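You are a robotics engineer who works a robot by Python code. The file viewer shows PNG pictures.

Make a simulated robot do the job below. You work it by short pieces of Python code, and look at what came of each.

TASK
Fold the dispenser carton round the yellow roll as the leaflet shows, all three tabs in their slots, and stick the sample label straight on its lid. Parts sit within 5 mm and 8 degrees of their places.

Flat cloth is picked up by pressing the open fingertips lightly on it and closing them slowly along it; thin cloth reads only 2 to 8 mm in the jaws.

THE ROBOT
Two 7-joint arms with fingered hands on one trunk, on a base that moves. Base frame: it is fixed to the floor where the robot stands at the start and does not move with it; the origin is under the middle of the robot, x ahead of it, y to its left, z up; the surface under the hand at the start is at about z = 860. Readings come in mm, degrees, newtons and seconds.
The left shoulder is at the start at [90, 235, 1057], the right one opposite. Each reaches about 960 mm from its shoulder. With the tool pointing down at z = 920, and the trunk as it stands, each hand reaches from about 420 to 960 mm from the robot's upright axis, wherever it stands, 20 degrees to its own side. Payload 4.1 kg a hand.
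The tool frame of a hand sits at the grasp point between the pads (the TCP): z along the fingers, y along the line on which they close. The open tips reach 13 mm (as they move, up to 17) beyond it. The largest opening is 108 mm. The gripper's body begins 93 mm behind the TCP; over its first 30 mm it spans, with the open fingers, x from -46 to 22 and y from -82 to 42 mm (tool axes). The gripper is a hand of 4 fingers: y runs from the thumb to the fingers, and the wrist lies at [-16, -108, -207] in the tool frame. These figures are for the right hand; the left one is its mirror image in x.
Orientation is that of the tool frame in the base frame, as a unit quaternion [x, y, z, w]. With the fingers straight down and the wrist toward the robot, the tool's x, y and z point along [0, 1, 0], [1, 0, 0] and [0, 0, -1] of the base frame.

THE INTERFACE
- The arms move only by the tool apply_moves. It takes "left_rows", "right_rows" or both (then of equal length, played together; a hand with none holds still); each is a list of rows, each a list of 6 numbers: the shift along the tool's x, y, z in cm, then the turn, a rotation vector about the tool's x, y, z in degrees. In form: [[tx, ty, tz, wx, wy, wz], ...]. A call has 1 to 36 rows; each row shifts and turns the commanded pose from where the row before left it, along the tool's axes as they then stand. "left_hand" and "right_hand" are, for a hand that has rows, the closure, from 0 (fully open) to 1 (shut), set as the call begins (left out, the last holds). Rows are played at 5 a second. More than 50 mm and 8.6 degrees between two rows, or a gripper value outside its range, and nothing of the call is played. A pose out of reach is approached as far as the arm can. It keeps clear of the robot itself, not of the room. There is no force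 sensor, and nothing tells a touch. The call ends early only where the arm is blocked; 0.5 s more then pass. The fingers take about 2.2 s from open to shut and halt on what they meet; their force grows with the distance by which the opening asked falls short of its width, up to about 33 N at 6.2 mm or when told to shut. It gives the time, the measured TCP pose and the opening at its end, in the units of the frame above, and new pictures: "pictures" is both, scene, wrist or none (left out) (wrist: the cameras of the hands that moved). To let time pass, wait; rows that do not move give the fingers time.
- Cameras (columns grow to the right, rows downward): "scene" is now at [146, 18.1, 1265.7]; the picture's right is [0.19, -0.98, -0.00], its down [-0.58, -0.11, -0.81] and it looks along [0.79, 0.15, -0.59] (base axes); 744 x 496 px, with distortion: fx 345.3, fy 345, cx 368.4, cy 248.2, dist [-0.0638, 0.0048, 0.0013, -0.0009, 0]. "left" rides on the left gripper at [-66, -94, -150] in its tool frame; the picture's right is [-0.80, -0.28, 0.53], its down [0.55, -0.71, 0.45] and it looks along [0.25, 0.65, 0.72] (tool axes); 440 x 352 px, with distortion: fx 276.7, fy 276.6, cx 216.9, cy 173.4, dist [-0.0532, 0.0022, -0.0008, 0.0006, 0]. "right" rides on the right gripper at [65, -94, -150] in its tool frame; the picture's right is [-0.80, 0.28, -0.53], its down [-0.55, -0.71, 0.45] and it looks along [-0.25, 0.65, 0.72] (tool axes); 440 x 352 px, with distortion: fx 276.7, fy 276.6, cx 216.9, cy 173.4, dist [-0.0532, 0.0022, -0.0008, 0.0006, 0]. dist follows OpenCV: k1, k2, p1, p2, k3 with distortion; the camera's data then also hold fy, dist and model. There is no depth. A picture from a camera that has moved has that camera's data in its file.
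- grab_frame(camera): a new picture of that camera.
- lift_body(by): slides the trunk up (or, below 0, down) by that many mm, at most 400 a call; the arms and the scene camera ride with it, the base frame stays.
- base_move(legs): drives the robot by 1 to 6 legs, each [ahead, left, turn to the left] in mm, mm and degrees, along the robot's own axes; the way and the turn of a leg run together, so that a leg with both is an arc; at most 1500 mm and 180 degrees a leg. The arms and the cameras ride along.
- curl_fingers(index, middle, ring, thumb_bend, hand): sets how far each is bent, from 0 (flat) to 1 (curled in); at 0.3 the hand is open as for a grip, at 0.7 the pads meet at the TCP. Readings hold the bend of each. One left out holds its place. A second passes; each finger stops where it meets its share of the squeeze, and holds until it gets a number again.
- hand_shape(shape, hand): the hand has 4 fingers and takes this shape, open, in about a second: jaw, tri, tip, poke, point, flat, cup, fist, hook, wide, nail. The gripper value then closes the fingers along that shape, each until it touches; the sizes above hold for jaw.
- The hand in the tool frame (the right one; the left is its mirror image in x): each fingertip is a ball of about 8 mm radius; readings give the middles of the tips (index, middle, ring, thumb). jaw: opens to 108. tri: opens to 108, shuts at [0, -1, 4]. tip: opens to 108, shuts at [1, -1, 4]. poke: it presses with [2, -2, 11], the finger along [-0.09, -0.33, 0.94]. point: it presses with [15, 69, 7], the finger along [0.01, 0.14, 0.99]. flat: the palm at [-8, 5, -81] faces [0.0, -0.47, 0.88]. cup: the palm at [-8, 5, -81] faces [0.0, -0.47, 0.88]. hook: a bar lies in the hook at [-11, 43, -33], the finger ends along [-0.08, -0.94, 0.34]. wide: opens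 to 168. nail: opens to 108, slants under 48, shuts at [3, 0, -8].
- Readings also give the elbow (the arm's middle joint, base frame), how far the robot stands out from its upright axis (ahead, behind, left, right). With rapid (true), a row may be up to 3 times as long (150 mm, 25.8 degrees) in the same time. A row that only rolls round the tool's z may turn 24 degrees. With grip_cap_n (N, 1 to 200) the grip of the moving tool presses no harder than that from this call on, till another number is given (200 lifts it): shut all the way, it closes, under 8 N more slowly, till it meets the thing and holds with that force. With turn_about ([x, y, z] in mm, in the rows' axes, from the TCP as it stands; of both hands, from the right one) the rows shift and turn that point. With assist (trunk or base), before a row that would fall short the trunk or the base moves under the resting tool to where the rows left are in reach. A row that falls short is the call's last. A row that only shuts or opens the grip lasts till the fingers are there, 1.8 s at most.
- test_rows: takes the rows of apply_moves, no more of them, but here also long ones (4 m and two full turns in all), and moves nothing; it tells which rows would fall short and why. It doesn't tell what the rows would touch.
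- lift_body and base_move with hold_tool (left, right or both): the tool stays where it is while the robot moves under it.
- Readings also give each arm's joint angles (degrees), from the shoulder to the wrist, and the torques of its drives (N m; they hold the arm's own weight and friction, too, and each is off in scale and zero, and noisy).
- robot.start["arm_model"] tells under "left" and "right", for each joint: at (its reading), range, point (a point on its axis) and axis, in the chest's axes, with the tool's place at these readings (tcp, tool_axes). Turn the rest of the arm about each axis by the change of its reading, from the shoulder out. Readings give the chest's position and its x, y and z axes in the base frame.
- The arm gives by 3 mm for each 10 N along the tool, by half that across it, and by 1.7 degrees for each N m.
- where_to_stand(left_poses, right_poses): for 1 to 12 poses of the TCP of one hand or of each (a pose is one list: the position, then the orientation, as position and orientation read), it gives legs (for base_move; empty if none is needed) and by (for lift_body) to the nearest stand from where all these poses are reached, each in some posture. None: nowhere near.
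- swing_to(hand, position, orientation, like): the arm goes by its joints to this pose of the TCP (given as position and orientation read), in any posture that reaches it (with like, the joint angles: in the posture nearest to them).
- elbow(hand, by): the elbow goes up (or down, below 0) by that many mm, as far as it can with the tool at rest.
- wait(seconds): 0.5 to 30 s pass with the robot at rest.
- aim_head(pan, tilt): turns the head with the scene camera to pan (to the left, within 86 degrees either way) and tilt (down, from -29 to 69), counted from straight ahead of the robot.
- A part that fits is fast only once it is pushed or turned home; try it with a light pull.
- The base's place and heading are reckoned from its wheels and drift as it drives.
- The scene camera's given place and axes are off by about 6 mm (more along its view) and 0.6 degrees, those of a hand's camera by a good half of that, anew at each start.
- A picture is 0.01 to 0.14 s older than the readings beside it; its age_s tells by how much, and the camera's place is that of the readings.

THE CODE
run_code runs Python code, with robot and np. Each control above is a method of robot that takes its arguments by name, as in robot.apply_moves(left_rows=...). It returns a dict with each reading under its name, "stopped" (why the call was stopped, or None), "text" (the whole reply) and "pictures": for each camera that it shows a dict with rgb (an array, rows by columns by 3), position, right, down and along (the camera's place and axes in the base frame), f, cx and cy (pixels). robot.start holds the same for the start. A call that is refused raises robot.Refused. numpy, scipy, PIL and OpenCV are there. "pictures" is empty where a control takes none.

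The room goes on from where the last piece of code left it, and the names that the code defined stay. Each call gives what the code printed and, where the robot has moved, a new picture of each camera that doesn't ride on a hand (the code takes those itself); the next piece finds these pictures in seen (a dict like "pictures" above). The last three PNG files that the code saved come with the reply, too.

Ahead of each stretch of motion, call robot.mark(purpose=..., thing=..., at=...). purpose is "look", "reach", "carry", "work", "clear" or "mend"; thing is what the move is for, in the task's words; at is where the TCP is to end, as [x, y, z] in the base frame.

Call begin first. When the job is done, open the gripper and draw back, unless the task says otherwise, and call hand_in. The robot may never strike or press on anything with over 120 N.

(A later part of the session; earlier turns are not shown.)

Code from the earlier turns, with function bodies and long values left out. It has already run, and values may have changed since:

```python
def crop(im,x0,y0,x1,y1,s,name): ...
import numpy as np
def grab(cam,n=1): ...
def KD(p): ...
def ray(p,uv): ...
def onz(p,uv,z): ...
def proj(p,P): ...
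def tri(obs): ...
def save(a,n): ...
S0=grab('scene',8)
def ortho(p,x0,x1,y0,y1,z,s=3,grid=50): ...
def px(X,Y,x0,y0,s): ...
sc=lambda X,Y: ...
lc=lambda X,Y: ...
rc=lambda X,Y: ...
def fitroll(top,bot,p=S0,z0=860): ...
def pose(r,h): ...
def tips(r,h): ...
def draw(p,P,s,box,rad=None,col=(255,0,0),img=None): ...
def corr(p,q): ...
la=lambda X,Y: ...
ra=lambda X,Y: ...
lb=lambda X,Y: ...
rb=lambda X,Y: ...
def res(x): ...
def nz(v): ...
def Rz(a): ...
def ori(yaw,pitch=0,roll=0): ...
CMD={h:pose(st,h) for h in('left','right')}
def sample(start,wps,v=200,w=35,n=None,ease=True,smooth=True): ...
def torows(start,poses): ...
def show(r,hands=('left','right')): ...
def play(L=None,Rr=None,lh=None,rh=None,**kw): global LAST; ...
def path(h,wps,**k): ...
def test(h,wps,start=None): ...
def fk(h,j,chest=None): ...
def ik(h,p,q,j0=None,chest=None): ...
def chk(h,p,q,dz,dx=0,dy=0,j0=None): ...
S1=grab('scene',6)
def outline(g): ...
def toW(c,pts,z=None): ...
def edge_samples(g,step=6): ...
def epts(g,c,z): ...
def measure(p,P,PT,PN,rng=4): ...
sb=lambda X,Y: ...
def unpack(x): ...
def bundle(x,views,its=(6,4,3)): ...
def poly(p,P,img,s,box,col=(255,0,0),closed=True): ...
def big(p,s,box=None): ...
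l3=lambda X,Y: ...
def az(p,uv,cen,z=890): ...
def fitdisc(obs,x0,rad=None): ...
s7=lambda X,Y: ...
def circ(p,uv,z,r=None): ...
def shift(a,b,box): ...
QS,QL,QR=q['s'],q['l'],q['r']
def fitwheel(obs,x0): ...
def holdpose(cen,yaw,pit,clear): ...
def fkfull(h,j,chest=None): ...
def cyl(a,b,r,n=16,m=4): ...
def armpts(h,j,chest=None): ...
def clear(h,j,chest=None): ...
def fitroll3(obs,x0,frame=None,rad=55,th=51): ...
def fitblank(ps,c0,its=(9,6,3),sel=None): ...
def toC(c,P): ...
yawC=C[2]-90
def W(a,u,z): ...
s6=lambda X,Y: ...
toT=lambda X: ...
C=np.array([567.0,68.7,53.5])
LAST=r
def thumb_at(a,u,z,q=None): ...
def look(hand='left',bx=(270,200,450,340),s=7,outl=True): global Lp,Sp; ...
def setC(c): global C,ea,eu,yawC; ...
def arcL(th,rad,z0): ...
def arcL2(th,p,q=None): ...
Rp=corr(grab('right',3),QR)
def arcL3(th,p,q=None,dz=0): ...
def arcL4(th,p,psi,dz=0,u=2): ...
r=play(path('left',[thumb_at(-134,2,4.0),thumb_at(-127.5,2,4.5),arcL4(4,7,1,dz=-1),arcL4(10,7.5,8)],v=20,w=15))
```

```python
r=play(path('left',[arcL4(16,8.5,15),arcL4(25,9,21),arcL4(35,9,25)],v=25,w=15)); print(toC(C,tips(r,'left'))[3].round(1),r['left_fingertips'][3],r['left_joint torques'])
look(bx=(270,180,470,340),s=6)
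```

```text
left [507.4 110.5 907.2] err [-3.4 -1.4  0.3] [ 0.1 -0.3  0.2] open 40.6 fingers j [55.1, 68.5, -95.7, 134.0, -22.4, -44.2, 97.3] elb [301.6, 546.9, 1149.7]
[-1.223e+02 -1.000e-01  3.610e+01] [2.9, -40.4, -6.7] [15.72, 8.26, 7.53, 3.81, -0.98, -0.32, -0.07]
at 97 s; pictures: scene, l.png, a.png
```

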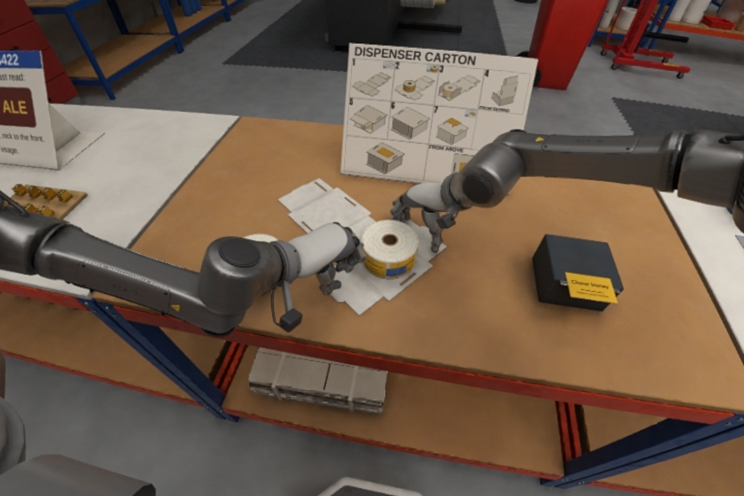

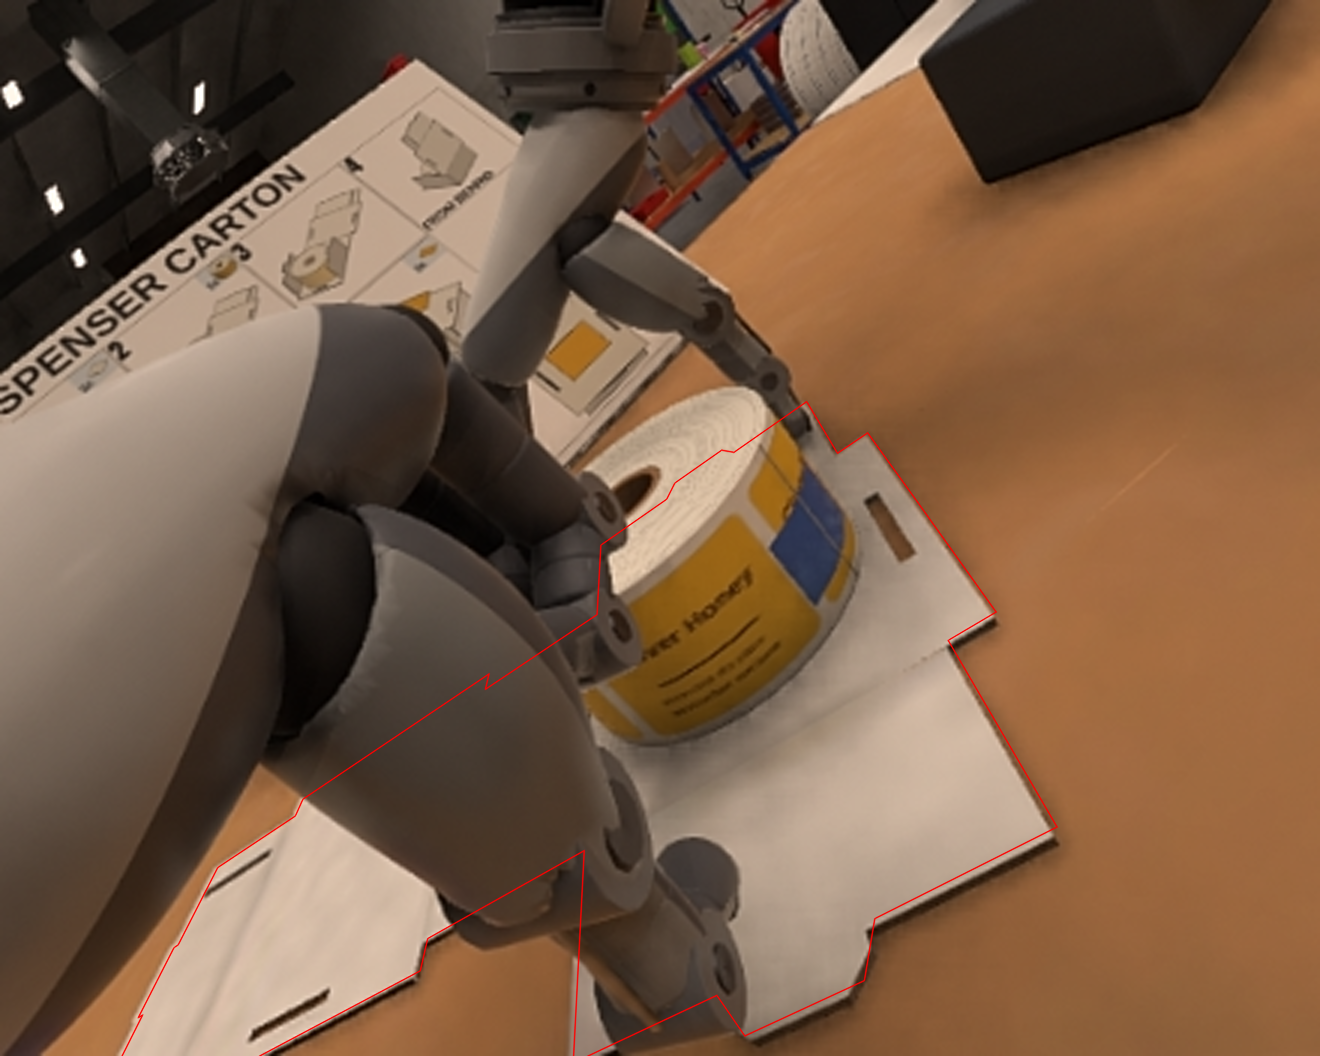

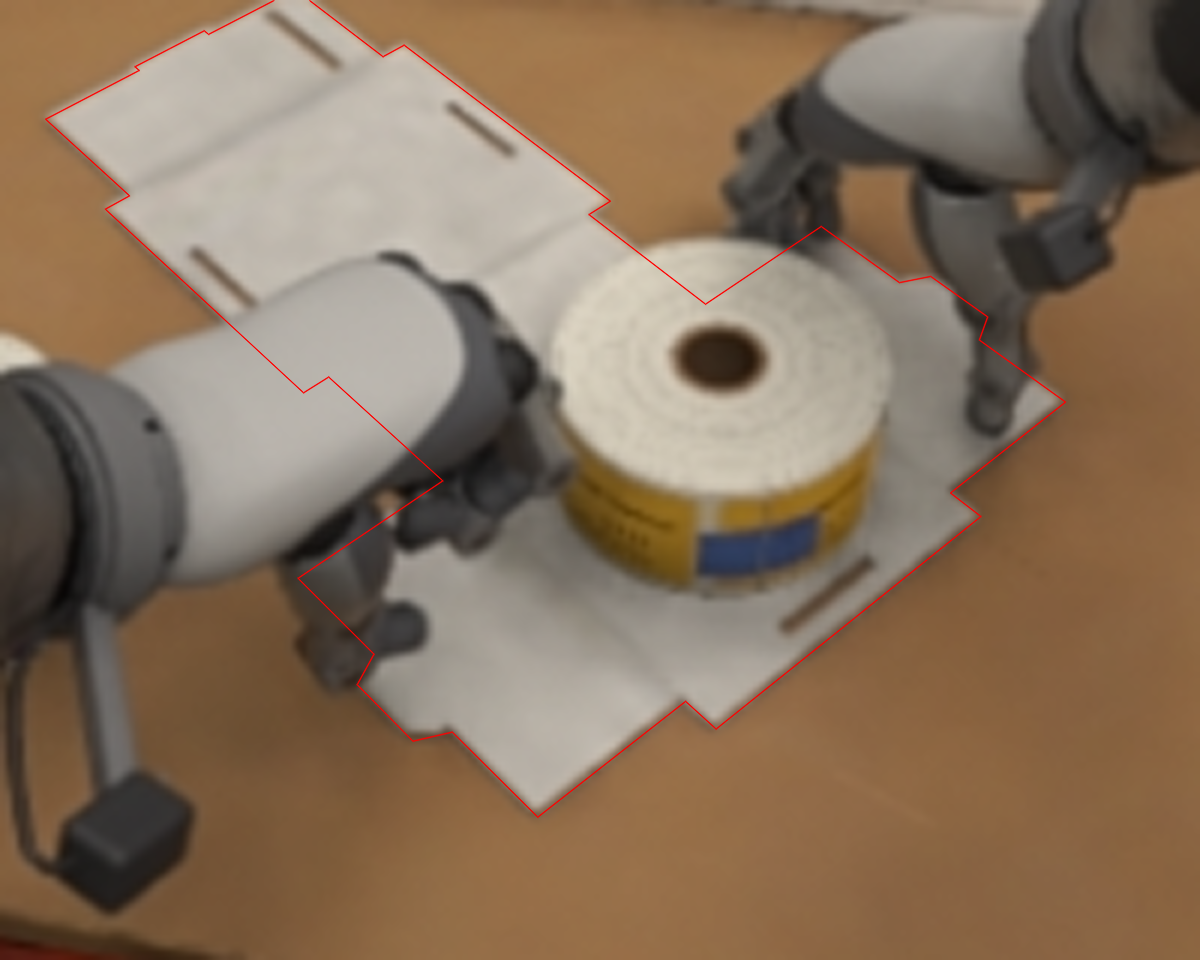

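```python
S1c=corr(S1,QS);S0c=corr(S0,QS)
save(ortho(S1c,330,480,-250,300,860,s=3,grid=25),'a.png')
save(ortho(S0c,330,480,-250,300,860,s=3,grid=25),'b.png')
print(onz(S1c,[sb(506,508)],914), toC(C,onz(Sp,px(720,358,270,180,6),914)))
ch=np.array(LAST['chest position'])+[-130,0,0]
C2=np.array([418,30,0.])
for h,s in(('left',1),('right',-1)):
    j=None
    for p_,q_ in [(toW(C2,[(-s*92,0,12)])[0],ori(-50 if s>0 else 0)),(toW(C2,[(-s*95,-28,15)])[0],ori(-s*35,45)),(toW(C2,[(-s*50,-28,70)])[0],ori(-s*35,45))]:
        j,e=ik(h,p_,q_,j0=j,chest=ch); print(h,round(e,1),j.round(),clear(h,j,ch))
```

```text
[[501.16997232 299.09932547 914.        ]] [[11.76478264  3.96107029 54.        ]]
left 0.0 [  91.   60. -126.  121.   13.  -21.   85.] {'fore': (160, 146), 'j6': (132, 140), 'j7': (117, 103), 'elb': (364, 378), 'cam': (151, 186)}
left 0.0 [  62.   64. -117.  117.  -66.  -58.  140.] {'fore': (104, 169), 'j6': (84, 155), 'j7': (79, 138), 'elb': (282, 328), 'cam': (150, 239)}
left 0.0 [  68.   61. -116.  126.  -55.  -61.  130.] {'fore': (130, 180), 'j6': (106, 162), 'j7': (115, 166), 'elb': (277, 323), 'cam': (172, 261)}
right 0.0 [  77.   44.  -83.  114. -137.   78.  -86.] {'fore': (220, 384), 'j6': (177, 359), 'j7': (124, 318), 'elb': (263, 657), 'cam': (147, 280)}
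right 0.0 [   6.   39.  -27.  124. -163.   26. -159.] {'fore': (125, 535), 'j6': (115, 473), 'j7': (79, 422), 'elb': (299, 785), 'cam': (150, 422)}
right 0.0 [  11.   31.  -26.  130. -163.   39. -161.] {'fore': (162, 496), 'j6': (158, 441), 'j7': (116, 390), 'elb': (265, 727), 'cam': (172, 388)}
at 97 s; pictures: a.png, b.png
```

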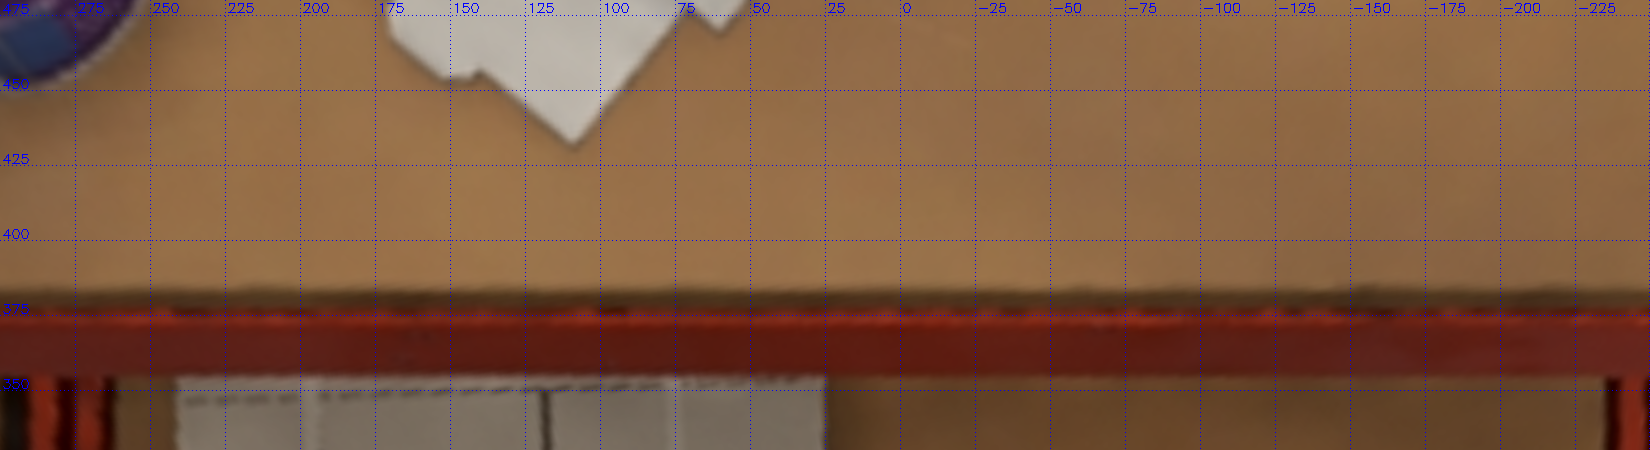

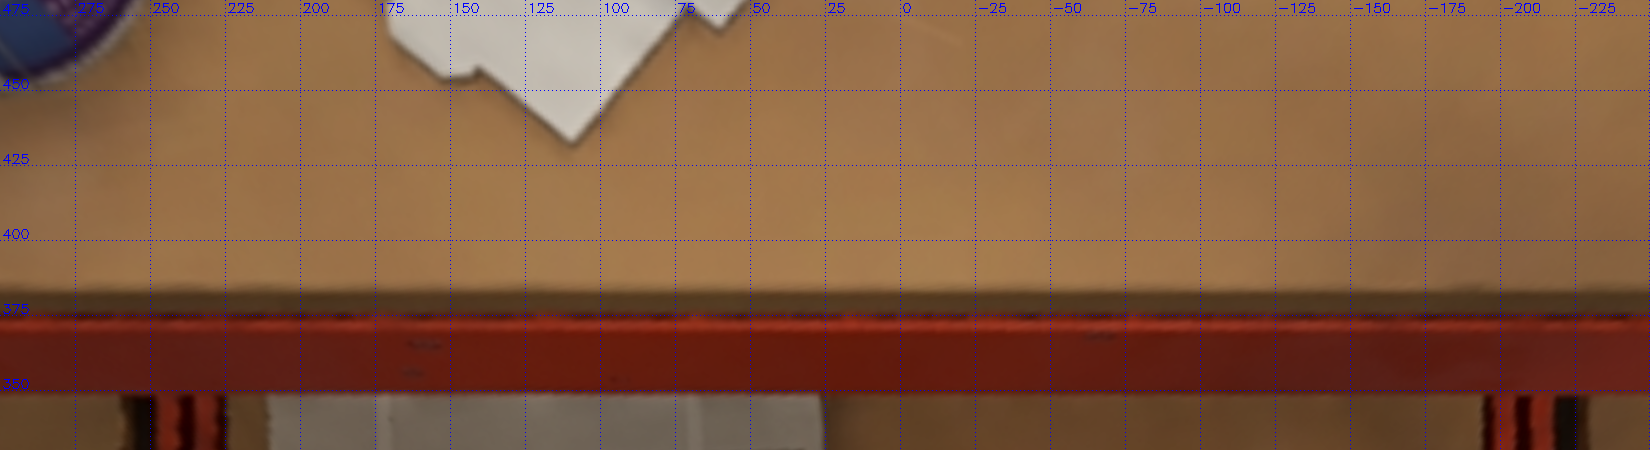

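```python
robot.mark(purpose="reach",thing="carton blank (slide it to the bench edge)",at=[float(v) for v in W(-160,0,20)])
qLp=ori(yawC,-6); FL=np.array([0.5,61.5,4])
def at(P,q,off): return np.array(P,float)-q.apply(off),q
r=play(path('left',[at(W(-100,0,60),qLp,FL)],v=120,w=35))
r=robot.hand_shape(shape="jaw",hand="left"); LAST=r
r=robot.base_move(legs=[[-130,0,0]],hold_tool="both"); LAST=r; show(r); print(r['robot x, y, heading'],r['chest position'],r['left_fingertips'])
look(bx=(250,130,450,290),s=6); fitblank([Sp],C); fitblank([Lp],C)
```

```text
left [444.8 158.1 931.9] err [-1.9 -1.3  1.5] [ 0.  -0.3  0.4] open 40.6 fingers j [109.5, 66.0, -142.5, 144.5, 12.0, -36.9, 101.9] elb [350.2, 473.1, 1374.7]
left [444.6 157.6 931.6] err [-2.1 -1.8  1.2] [ 0.1 -0.2  0.3] open 105.5 jaw j [110.0, 65.9, -142.6, 144.5, 12.5, -36.7, 101.8] elb [347.5, 470.2, 1376.9]
right [644.2  10.6 876.5] err [ 0.4 -0.3  7.5] [ 0.7 -0.8  0.1] open 82.4 jaw j [85.4, 39.8, -97.2, 82.3, -90.2, 28.8, -171.0] elb [455.6, -357.0, 1223.0]
[-0.7, -1.2, 0.2] [2.4, 0.7, 1200.4] [[-8.5, 60.2, 4.5], [9.7, 62.5, 3.5], [27.8, 61.0, 0.4], [7.2, -61.5, 1.1]]
blank [576.4  63.5  52.8] 116 0.08
blank [575.5  63.7  52.7] 49 0.06
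at 101 s; pictures: scene, l.png, a.png
```

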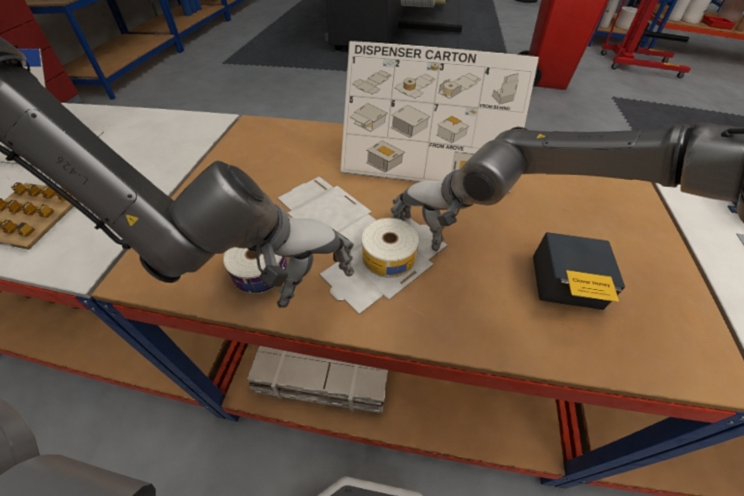

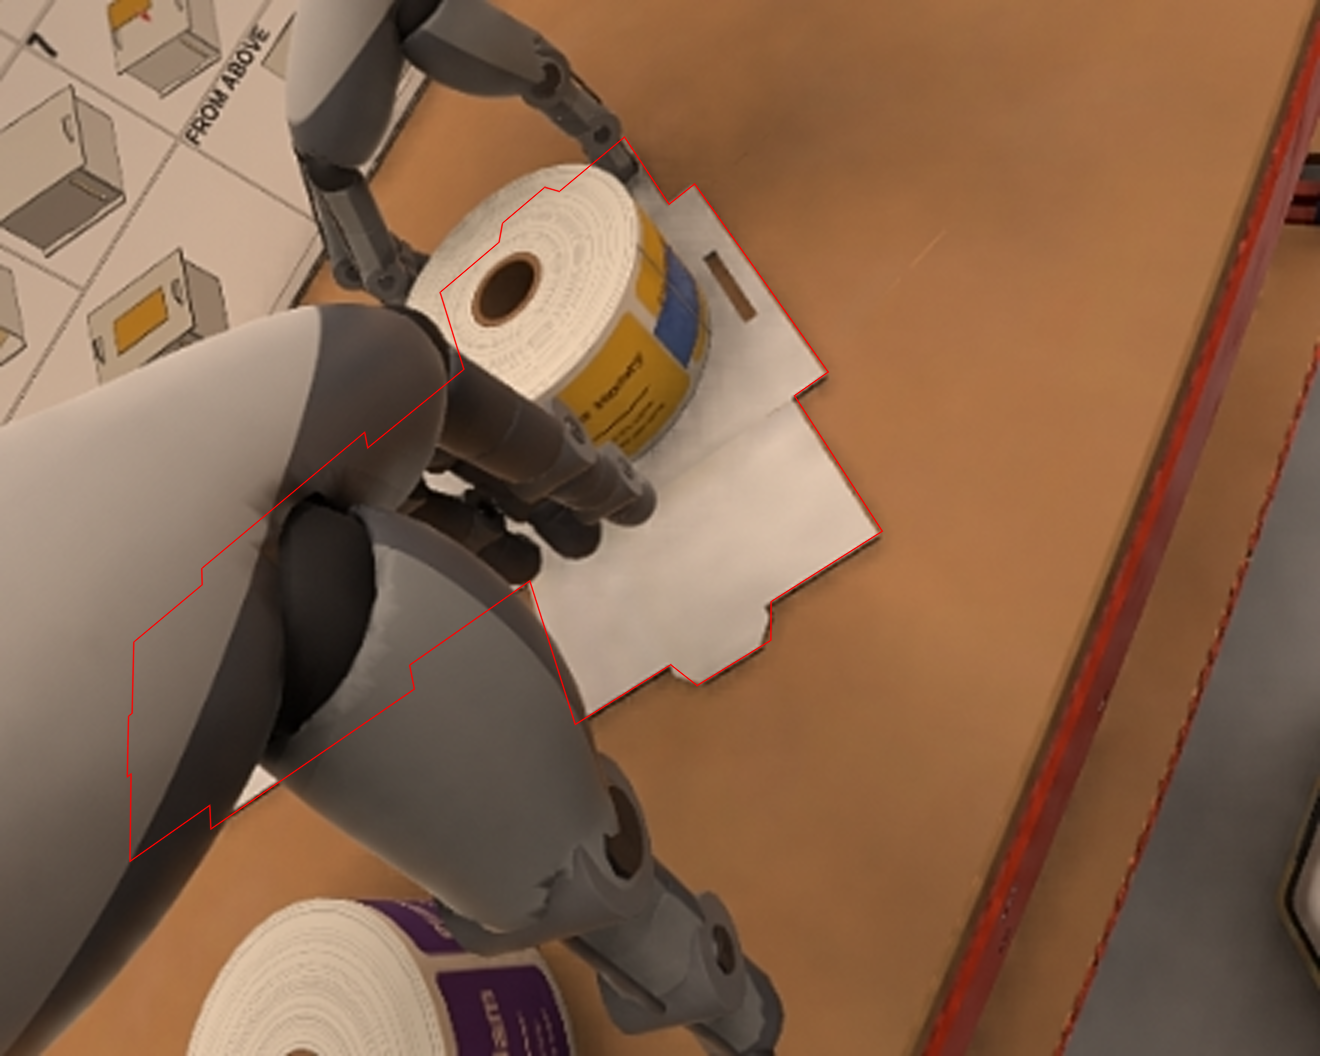

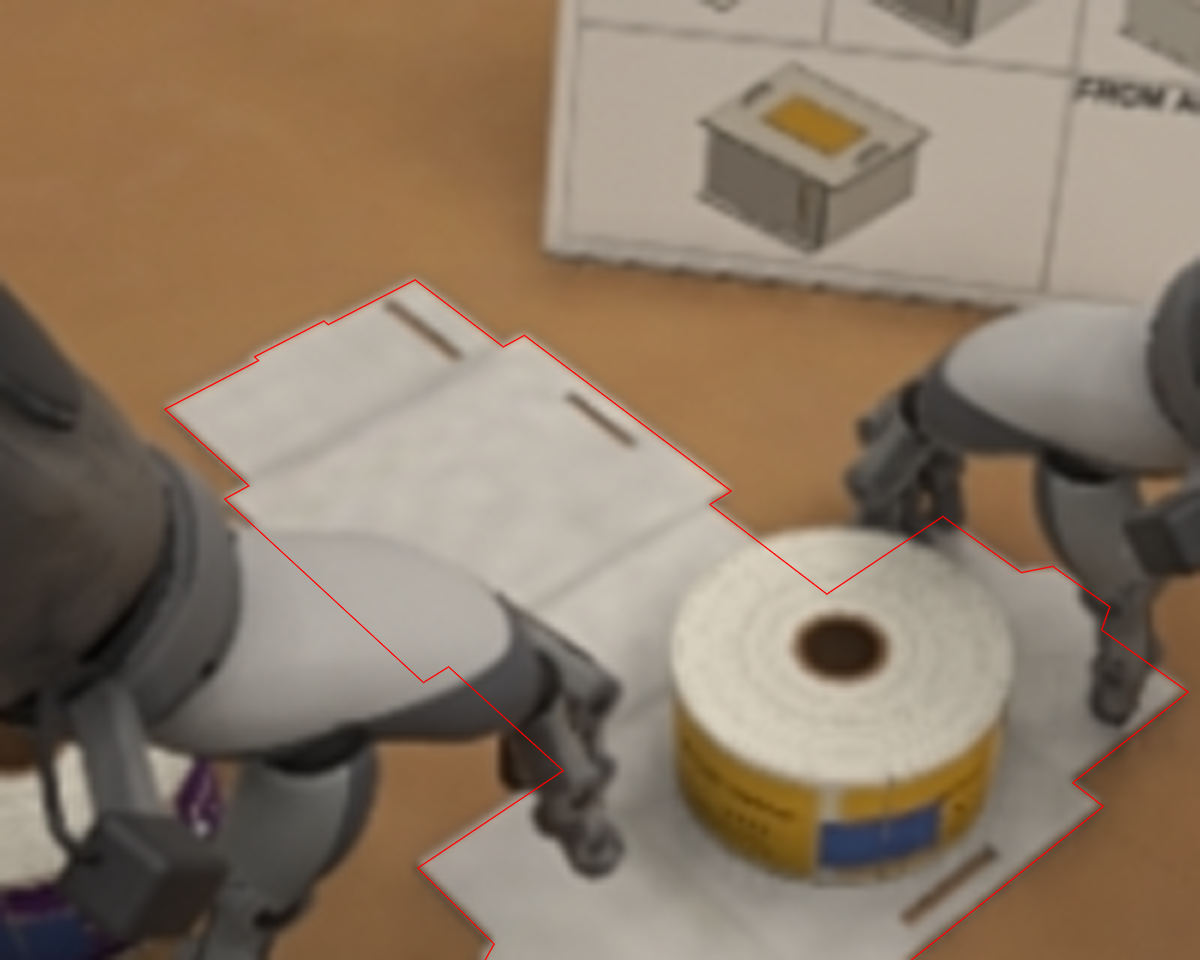

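```python
print(r['text'][:300])
setC([575.8,63.5,52.8])
r=play(path('left',[at(W(-100,0,7),qLp,FL)],v=90),path('right',[(CMD['right'][0]+[0,0,2.5],CMD['right'][1])],n=2)); print(toC(C,tips(r,'left')).round(1),toC(C,tips(r,'right')).round(1))
C0=C.copy(); C2=np.array([545,30,0.])
pR0=toC(C0,CMD['right'][0])[0]; qR0=CMD['right'][1]
def drag(t):
    c=C0+(C2-C0)*t
    return at(toW(c,[(-100,0,7)])[0],ori(yawC+(-60-yawC)*t,-6),FL),(toW(c,[pR0])[0],Rz(c[2]-C0[2])*qR0)
ts=np.linspace(0,1,16)[1:]; ts=ts*ts*(3-2*ts)*.6+ts*.4
L=[drag(t)[0] for t in ts];Rr=[drag(t)[1] for t in ts]
print(robot.test_rows(left_rows=torows(CMD['left'],L),right_rows=torows(CMD['right'],Rr))['text'][:500])
```

```text
time_s: 101.0
left_position: [444.6, 157.6, 931.6]
left_orientation: [0.893, 0.447, -0.021, -0.047]
left_opening: 105.5
left_shape: jaw
left_bend: [0.31, 0.3, 0.3, 0.31]
left_fingertips: [[-8.5, 60.2, 4.5], [9.7, 62.5, 3.5], [27.8, 61.0, 0.4], [7.2, -61.5, 1.1]]
left_joint angles: [110.0, 65.9, -142
left [447.6 158.2 880.8] err [ 0.2 -2.   3.4] [-0.1 -1.   0.4] open 105.0 jaw j [96.8, 64.5, -136.6, 140.7, 6.3, -41.0, 101.5] elb [366.8, 480.6, 1313.8]
right [642.2   9.7 878.3] err [-1.6 -1.2  6.8] [ 0.7 -0.8  0.1] open 82.2 jaw j [85.5, 40.1, -97.1, 82.7, -90.4, 28.9, -170.7] elb [458.6, -355.0, 1226.3]
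[[ -99.7  -10.    10.9]
 [ -98.8    9.4   11.2]
 [ -98.9   26.3   15.2]
 [-220.8    4.6   25.3]] [[ 75.2  46.7  14.2]
 [ 95.3  45.4  14.4]
 [113.4  46.4  18.5]
 [ 91.5 -51.6  16.2]]
every row is in reach
left fingertips at the last pose, as now bent (base frame): [[536.0, 127.0, 868.0], [552.0, 135.0, 868.0], [568.0, 143.0, 871.0], [488.0, 238.0, 883.0]]
right fingertips at the last pose, as now bent (base frame): [[594.0, -47.0, 871.0], [593.0, -66.0, 871.0], [594.0, -84.0, 874.0], [496.0, -63.0, 872.0]]
at 102 s; pictures: scene
```

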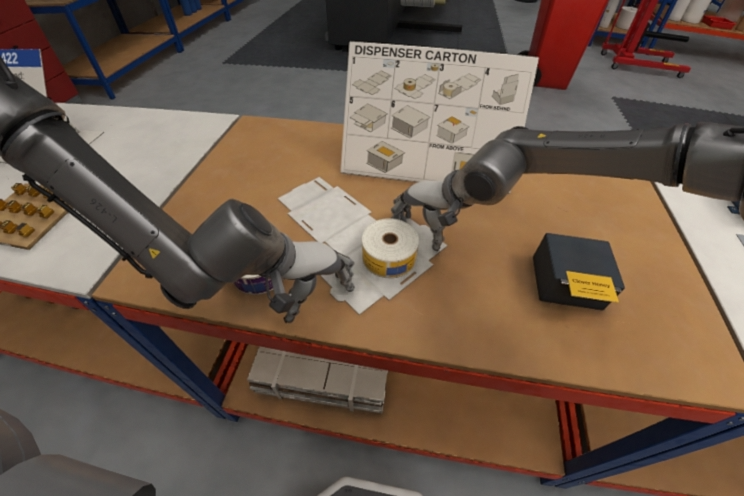

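```python
robot.mark(purpose="mend",thing="carton blank (slide it to the bench edge)",at=[420,-56,875])
CMD['right']=pose(LAST,'right')
r=play(None,path('right',[(CMD['right'][0]+[0,0,-6.5],ori(C[2],0.3))],n=2)); print(toC(C,tips(r,'right')).round(1))
pR0=toC(C0,CMD['right'][0])[0]; qR0=CMD['right'][1]
def drag(t):
    c=C0+(C2-C0)*t
    return at(toW(c,[(-100,0,7)])[0],qLp,FL),(toW(c,[pR0])[0],Rz(c[2]-C0[2])*qR0)
L=[drag(t)[0] for t in ts];Rr=[drag(t)[1] for t in ts]
r=play(L,Rr); setC(C2)
look('right',bx=(290,150,490,330),s=6); c=fitblank([Sp],C,its=(12,8,4))
print(toC(c,tips(r,'left')).round(1),toC(c,tips(r,'right')).round(1))
```

```text
right [644.3  10.3 875.9] err [2.1 0.6 4.1] [-0.1 -0.2  0.1] open 81.5 jaw j [85.1, 39.8, -97.1, 82.3, -90.7, 28.5, -170.8] elb [454.6, -359.8, 1221.2]
[[ 76.6  48.4  12. ]
 [ 96.7  47.2  12.2]
 [114.8  48.1  16.3]
 [ 92.7 -49.8  13.5]]
left [495.6 165.9 880. ] err [-0.6 -0.3  2.6] [-0.2 -1.1  0.4] open 105.9 jaw j [95.5, 65.7, -130.7, 134.5, 16.0, -35.5, 92.6] elb [362.3, 487.6, 1306.8]
right [544.2 -54.2 871.6] err [ 1.9  1.2 -0.2] [ 0.  -0.  -0.2] open 80.3 jaw j [85.0, 42.2, -91.3, 114.8, -134.7, 75.5, -78.5] elb [449.0, -373.7, 1224.4]
blank [518.1  28.7  -4.4] 19 0.84
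[[ -96.1   12.8   10.2]
 [-111.    26.5   10.8]
 [-126.1   33.2   14.5]
 [-174.   -81.    24.3]] [[ 68.8  80.    8. ]
 [ 87.   81.5   7.9]
 [105.1  83.3  11.9]
 [ 89.  -15.6   8.5]]
at 107 s; pictures: scene, l.png, a.png
```

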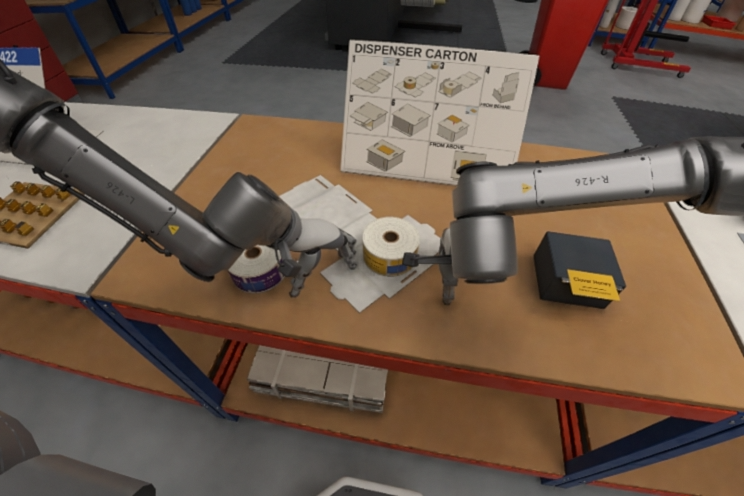

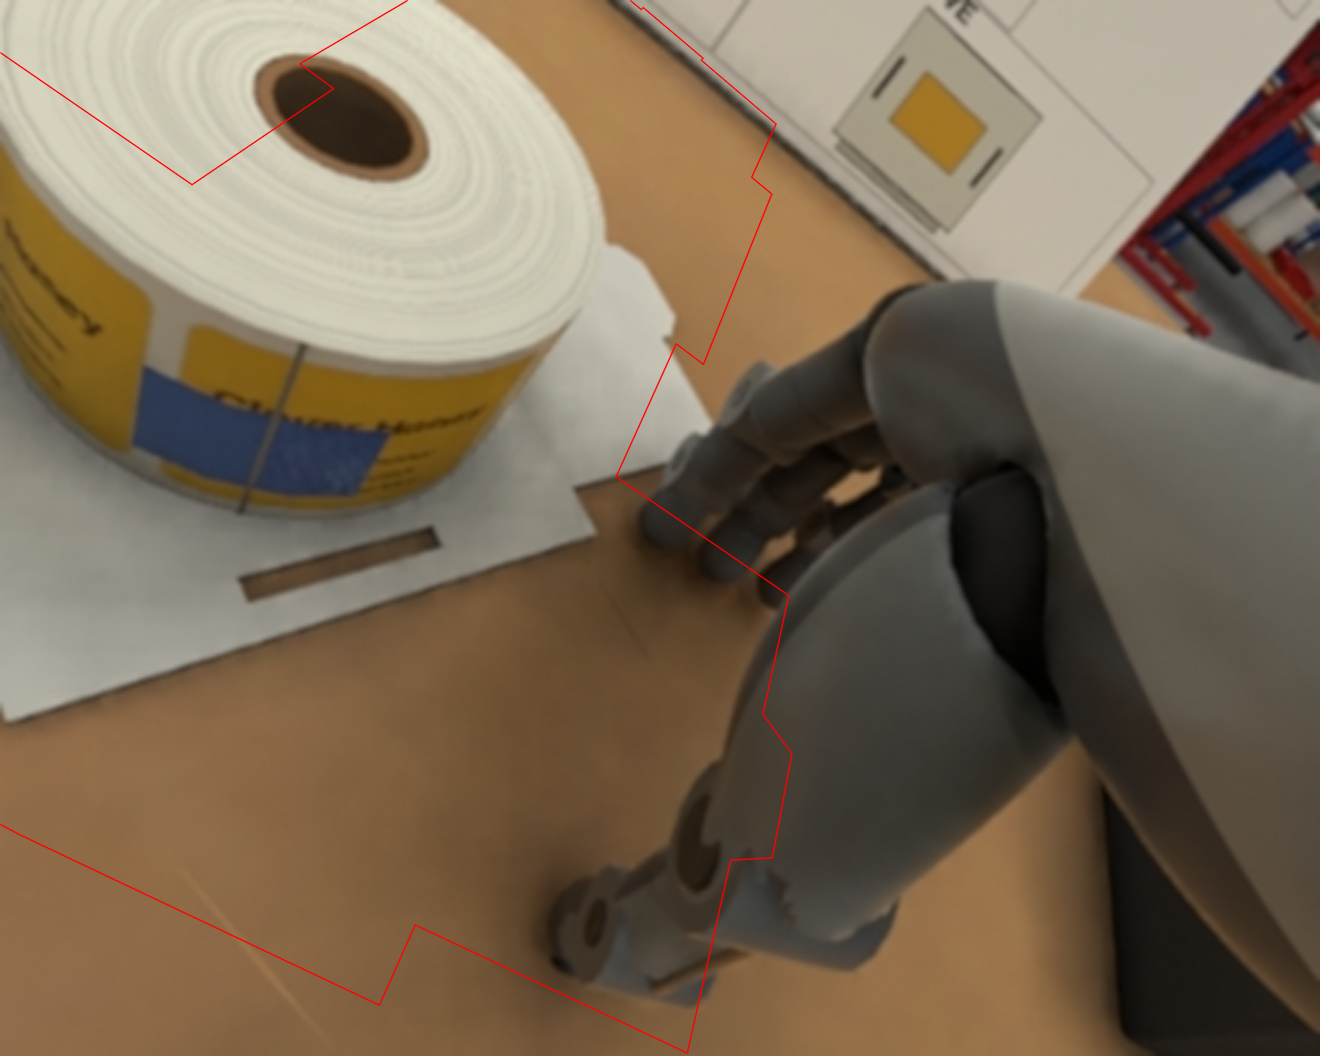

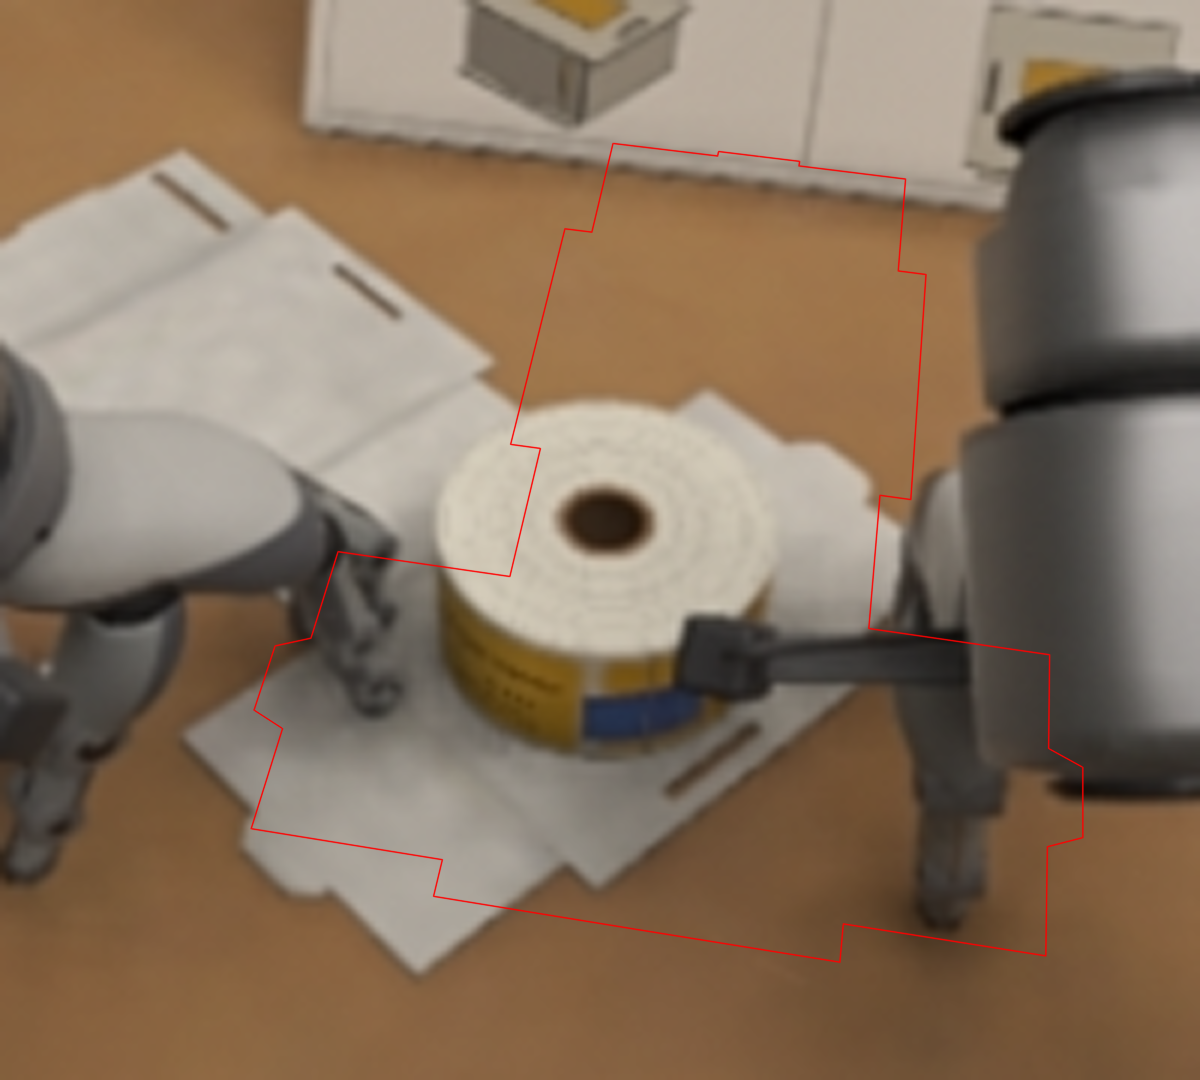

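```python
setC(fitblank([Sp,Lp],C0)); C0=C.copy()
IL=np.array([-8.7,43,4]); IR=np.array([8.8,43,4])   # index at opening 70
def dragL(c,z,du=0,yaw=-33): return at(toW(c,[(-98,65+du,z)])[0],ori(yaw,-6),IL)
def dragR(c,z,du=0): return at(toW(c,[(86,65+du,z)])[0],ori(c[2]-12,-6),IR)
pl,ql=CMD['left'];pr,qr=CMD['right']
L=path('left',[(pl+[0,0,12],ql),dragL(C,22,5),dragL(C,12,5)],v=60)
Rr=path('right',[(pr+[5,-3,14],qr),at(W(100,0,30),ori(25,-4),IR),dragR(C,24,5),dragR(C,12,5)],v=110)
L=path('left',[(pl+[0,0,12],ql),dragL(C,22,5),dragL(C,12,5)],n=len(Rr))
r=play(L,Rr,lh=1-70/108,rh=1-70/108)
r=play([dragL(C,8,4),dragL(C,5,3)],[dragR(C,8,4),dragR(C,6,3)])
print(toC(C,tips(r,'left')).round(1),toC(C,tips(r,'right')).round(1))
def cpath(t):
    s=np.linspace(0,t,50); hd=C0[2]*(1-s); d=-62*np.c_[np.cos(np.radians(hd)),np.sin(np.radians(hd))].mean(0)*t
    return np.array([C0[0]+d[0],C0[1]+d[1],C0[2]*(1-t)])
for t in(0,.25,.5,.75,1):
    p_,q_=dragL(cpath(t),5); th=p_+q_.apply([5,-55,-15]); print(cpath(t).round(),th.round(),np.hypot(th[0]-501,th[1]-299).round())
look('right',bx=(270,150,490,330),s=6)
```

```text
blank [577.7  62.2  52.6] 124 0.18
left [510.5 206.5 880.1] err [-1.1 -1.2 -0.4] [ 0.1 -0.5  0.3] open 69.7 jaw j [94.0, 70.8, -130.1, 132.7, 19.4, -33.5, 88.3] elb [341.1, 513.7, 1310.6]
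right [665.2  32.1 880.6] err [3.1 0.7 0.1] [-0.1  0.2 -0.1] open 68.5 jaw j [85.2, 33.5, -90.9, 75.6, -98.0, 42.8, -155.4] elb [468.1, -314.7, 1213.2]
left [510.4 205.5 875.5] err [ 0.1 -0.6  2. ] [-0.4 -1.   0.3] open 68.9 jaw j [92.3, 70.7, -129.0, 132.3, 17.8, -33.8, 89.0] elb [337.2, 517.0, 1303.1]
right [663.3  31.1 877. ] err [2.4 1.3 2.5] [ 0.3 -0.4 -0.1] open 69.4 jaw j [84.9, 33.6, -91.0, 75.7, -98.6, 42.2, -155.1] elb [467.4, -319.5, 1207.3]
[[ -97.8   68.5    8. ]
 [-100.2   86.6    7.7]
 [-100.2  103.4   11.5]
 [-183.9   74.6   15.9]] [[ 86.6  70.    8.4]
 [105.   67.7   8.3]
 [122.6  63.3  12.4]
 [ 82.  -15.7  18.2]]
[578.  62.  53.] [467. 237. 894.] 71.0
[567.  51.  39.] [482. 232. 894.] 70.0
[554.  43.  26.] [496. 223. 894.] 76.0
[539.  37.  13.] [508. 211. 894.] 88.0
[524.  36.   0.] [517. 197. 894.] 103.0
at 111 s; pictures: scene, l.png, a.png
```

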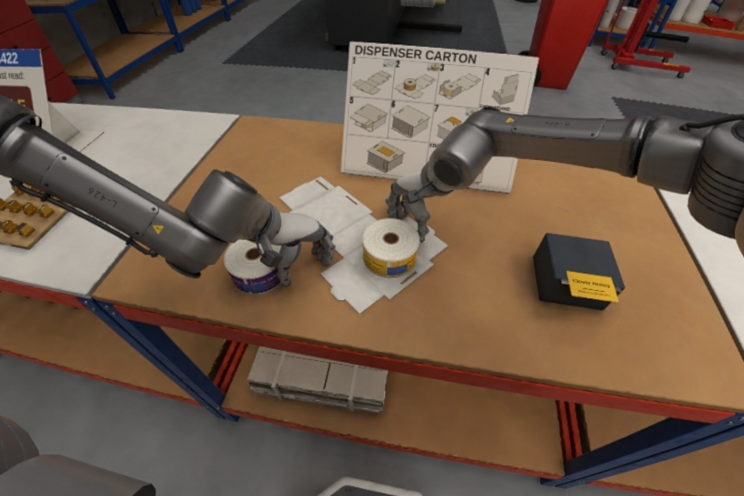

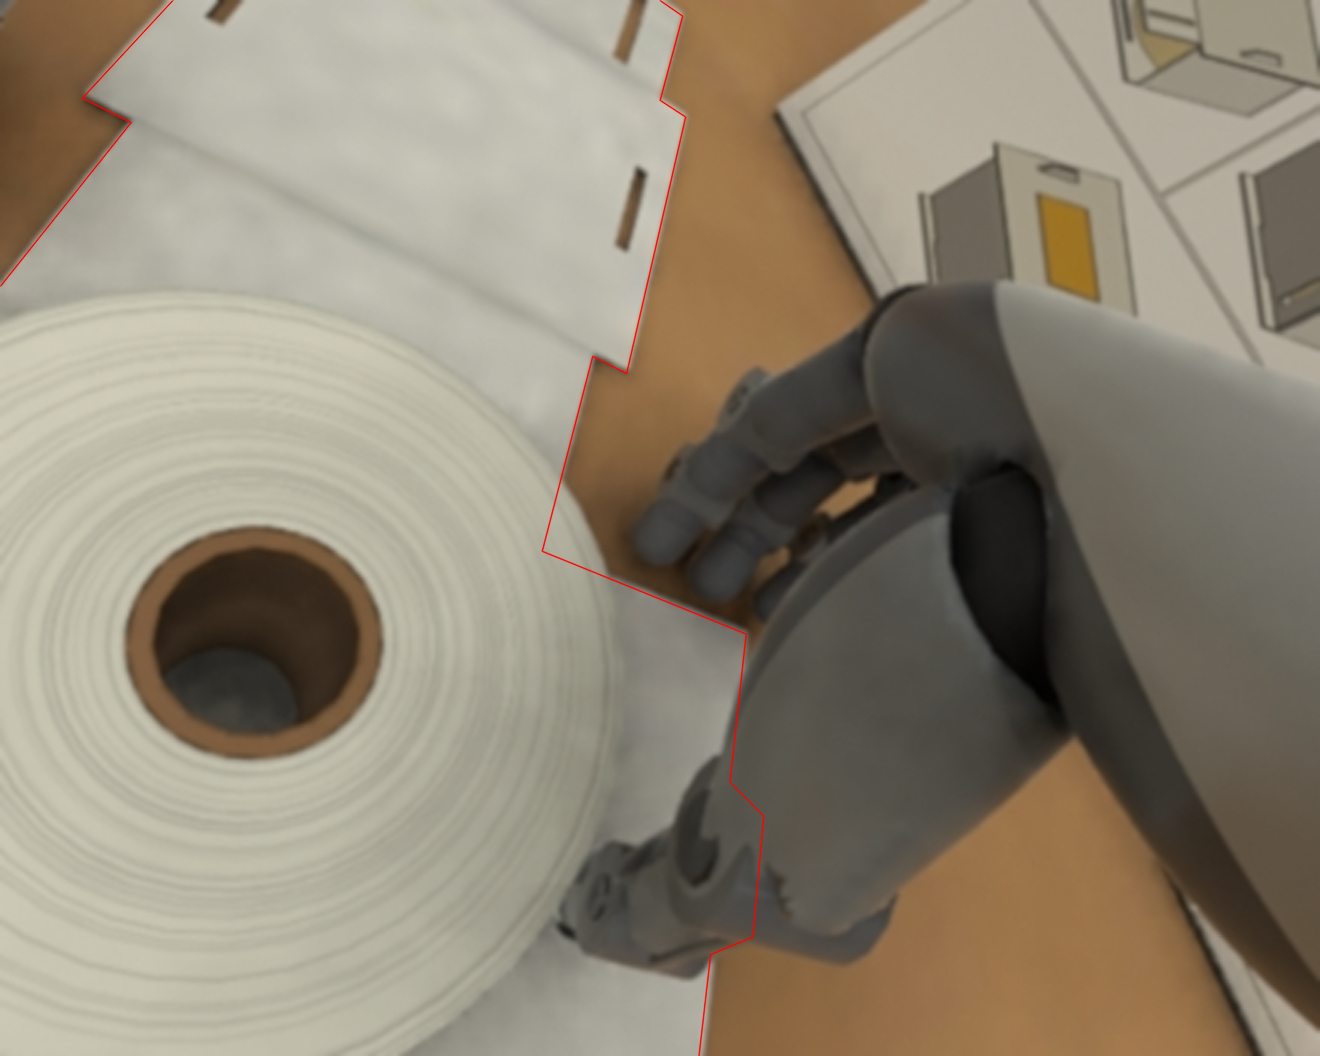

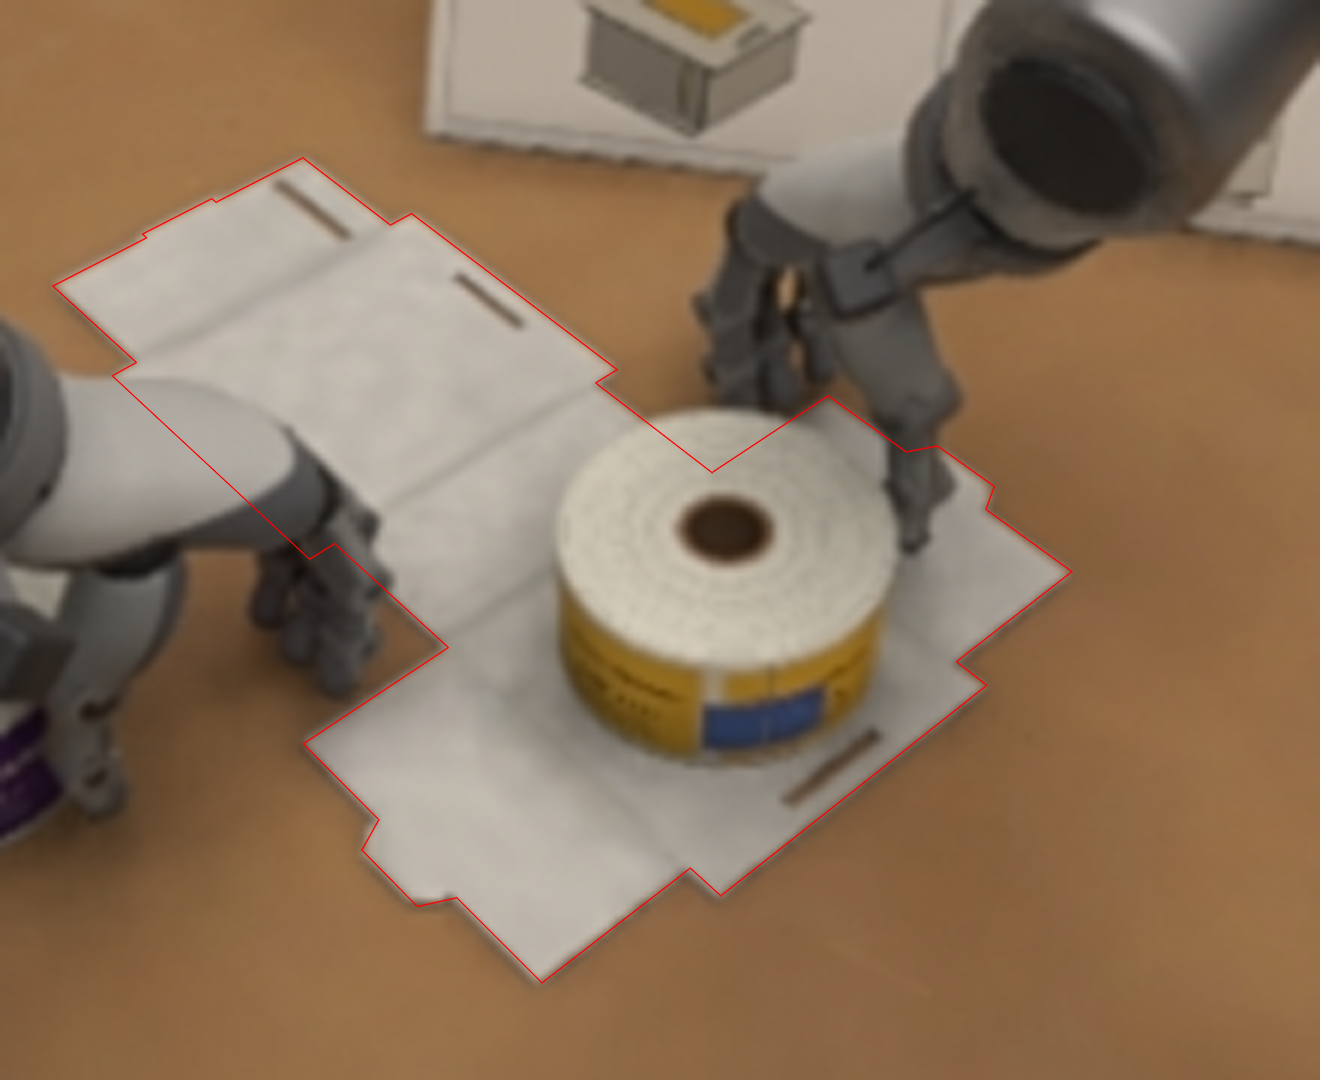

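```python
ts=np.linspace(0,1,17)[1:]; ts=ts*ts*(3-2*ts)*.6+ts*.4
L=[dragL(C,5,0,-29)]+[dragL(cpath(t),5,-1.5,-25) for t in ts];Rr=[dragR(C,6,0)]+[dragR(cpath(t),6,-1.5) for t in ts]
r=play(L,Rr); setC(cpath(1))
Sp=corr(grab('scene',4),QS); Lp=corr(grab('left',3),QL); Rp=corr(grab('right',3),QR)
c=fitblank([Sp,Lp,Rp],C,its=(12,8,4)); setC(c)
print(toC(c,tips(r,'left')).round(1),toC(c,tips(r,'right')).round(1))
look('left',bx=(290,150,490,350),s=5)
```

```text
left [552.8 159.9 877.3] err [-0.1  0.4  3.8] [-0.  -1.   0.5] open 72.3 jaw j [93.4, 61.5, -124.1, 127.8, 26.0, -40.7, 96.4] elb [384.4, 468.2, 1295.2]
right [548.5 -49.6 875.9] err [4.1 0.5 1.4] [-0.2 -1.  -0.1] open 69.1 jaw j [88.9, 39.3, -93.9, 108.4, -124.1, 76.4, -71.8] elb [455.7, -344.8, 1244.6]
blank [514.9  33.    6.8] 267 0.17
[[ -91.8   84.4    8.7]
 [-108.2   94.8    8.6]
 [-122.6  103.    13.3]
 [-148.3   18.3   17.7]] [[ 91.6  66.2   8.6]
 [109.   60.6   8. ]
 [125.6  55.3  11.7]
 [ 76.  -18.4  16.6]]
at 115 s; pictures: scene, l.png, a.png
```

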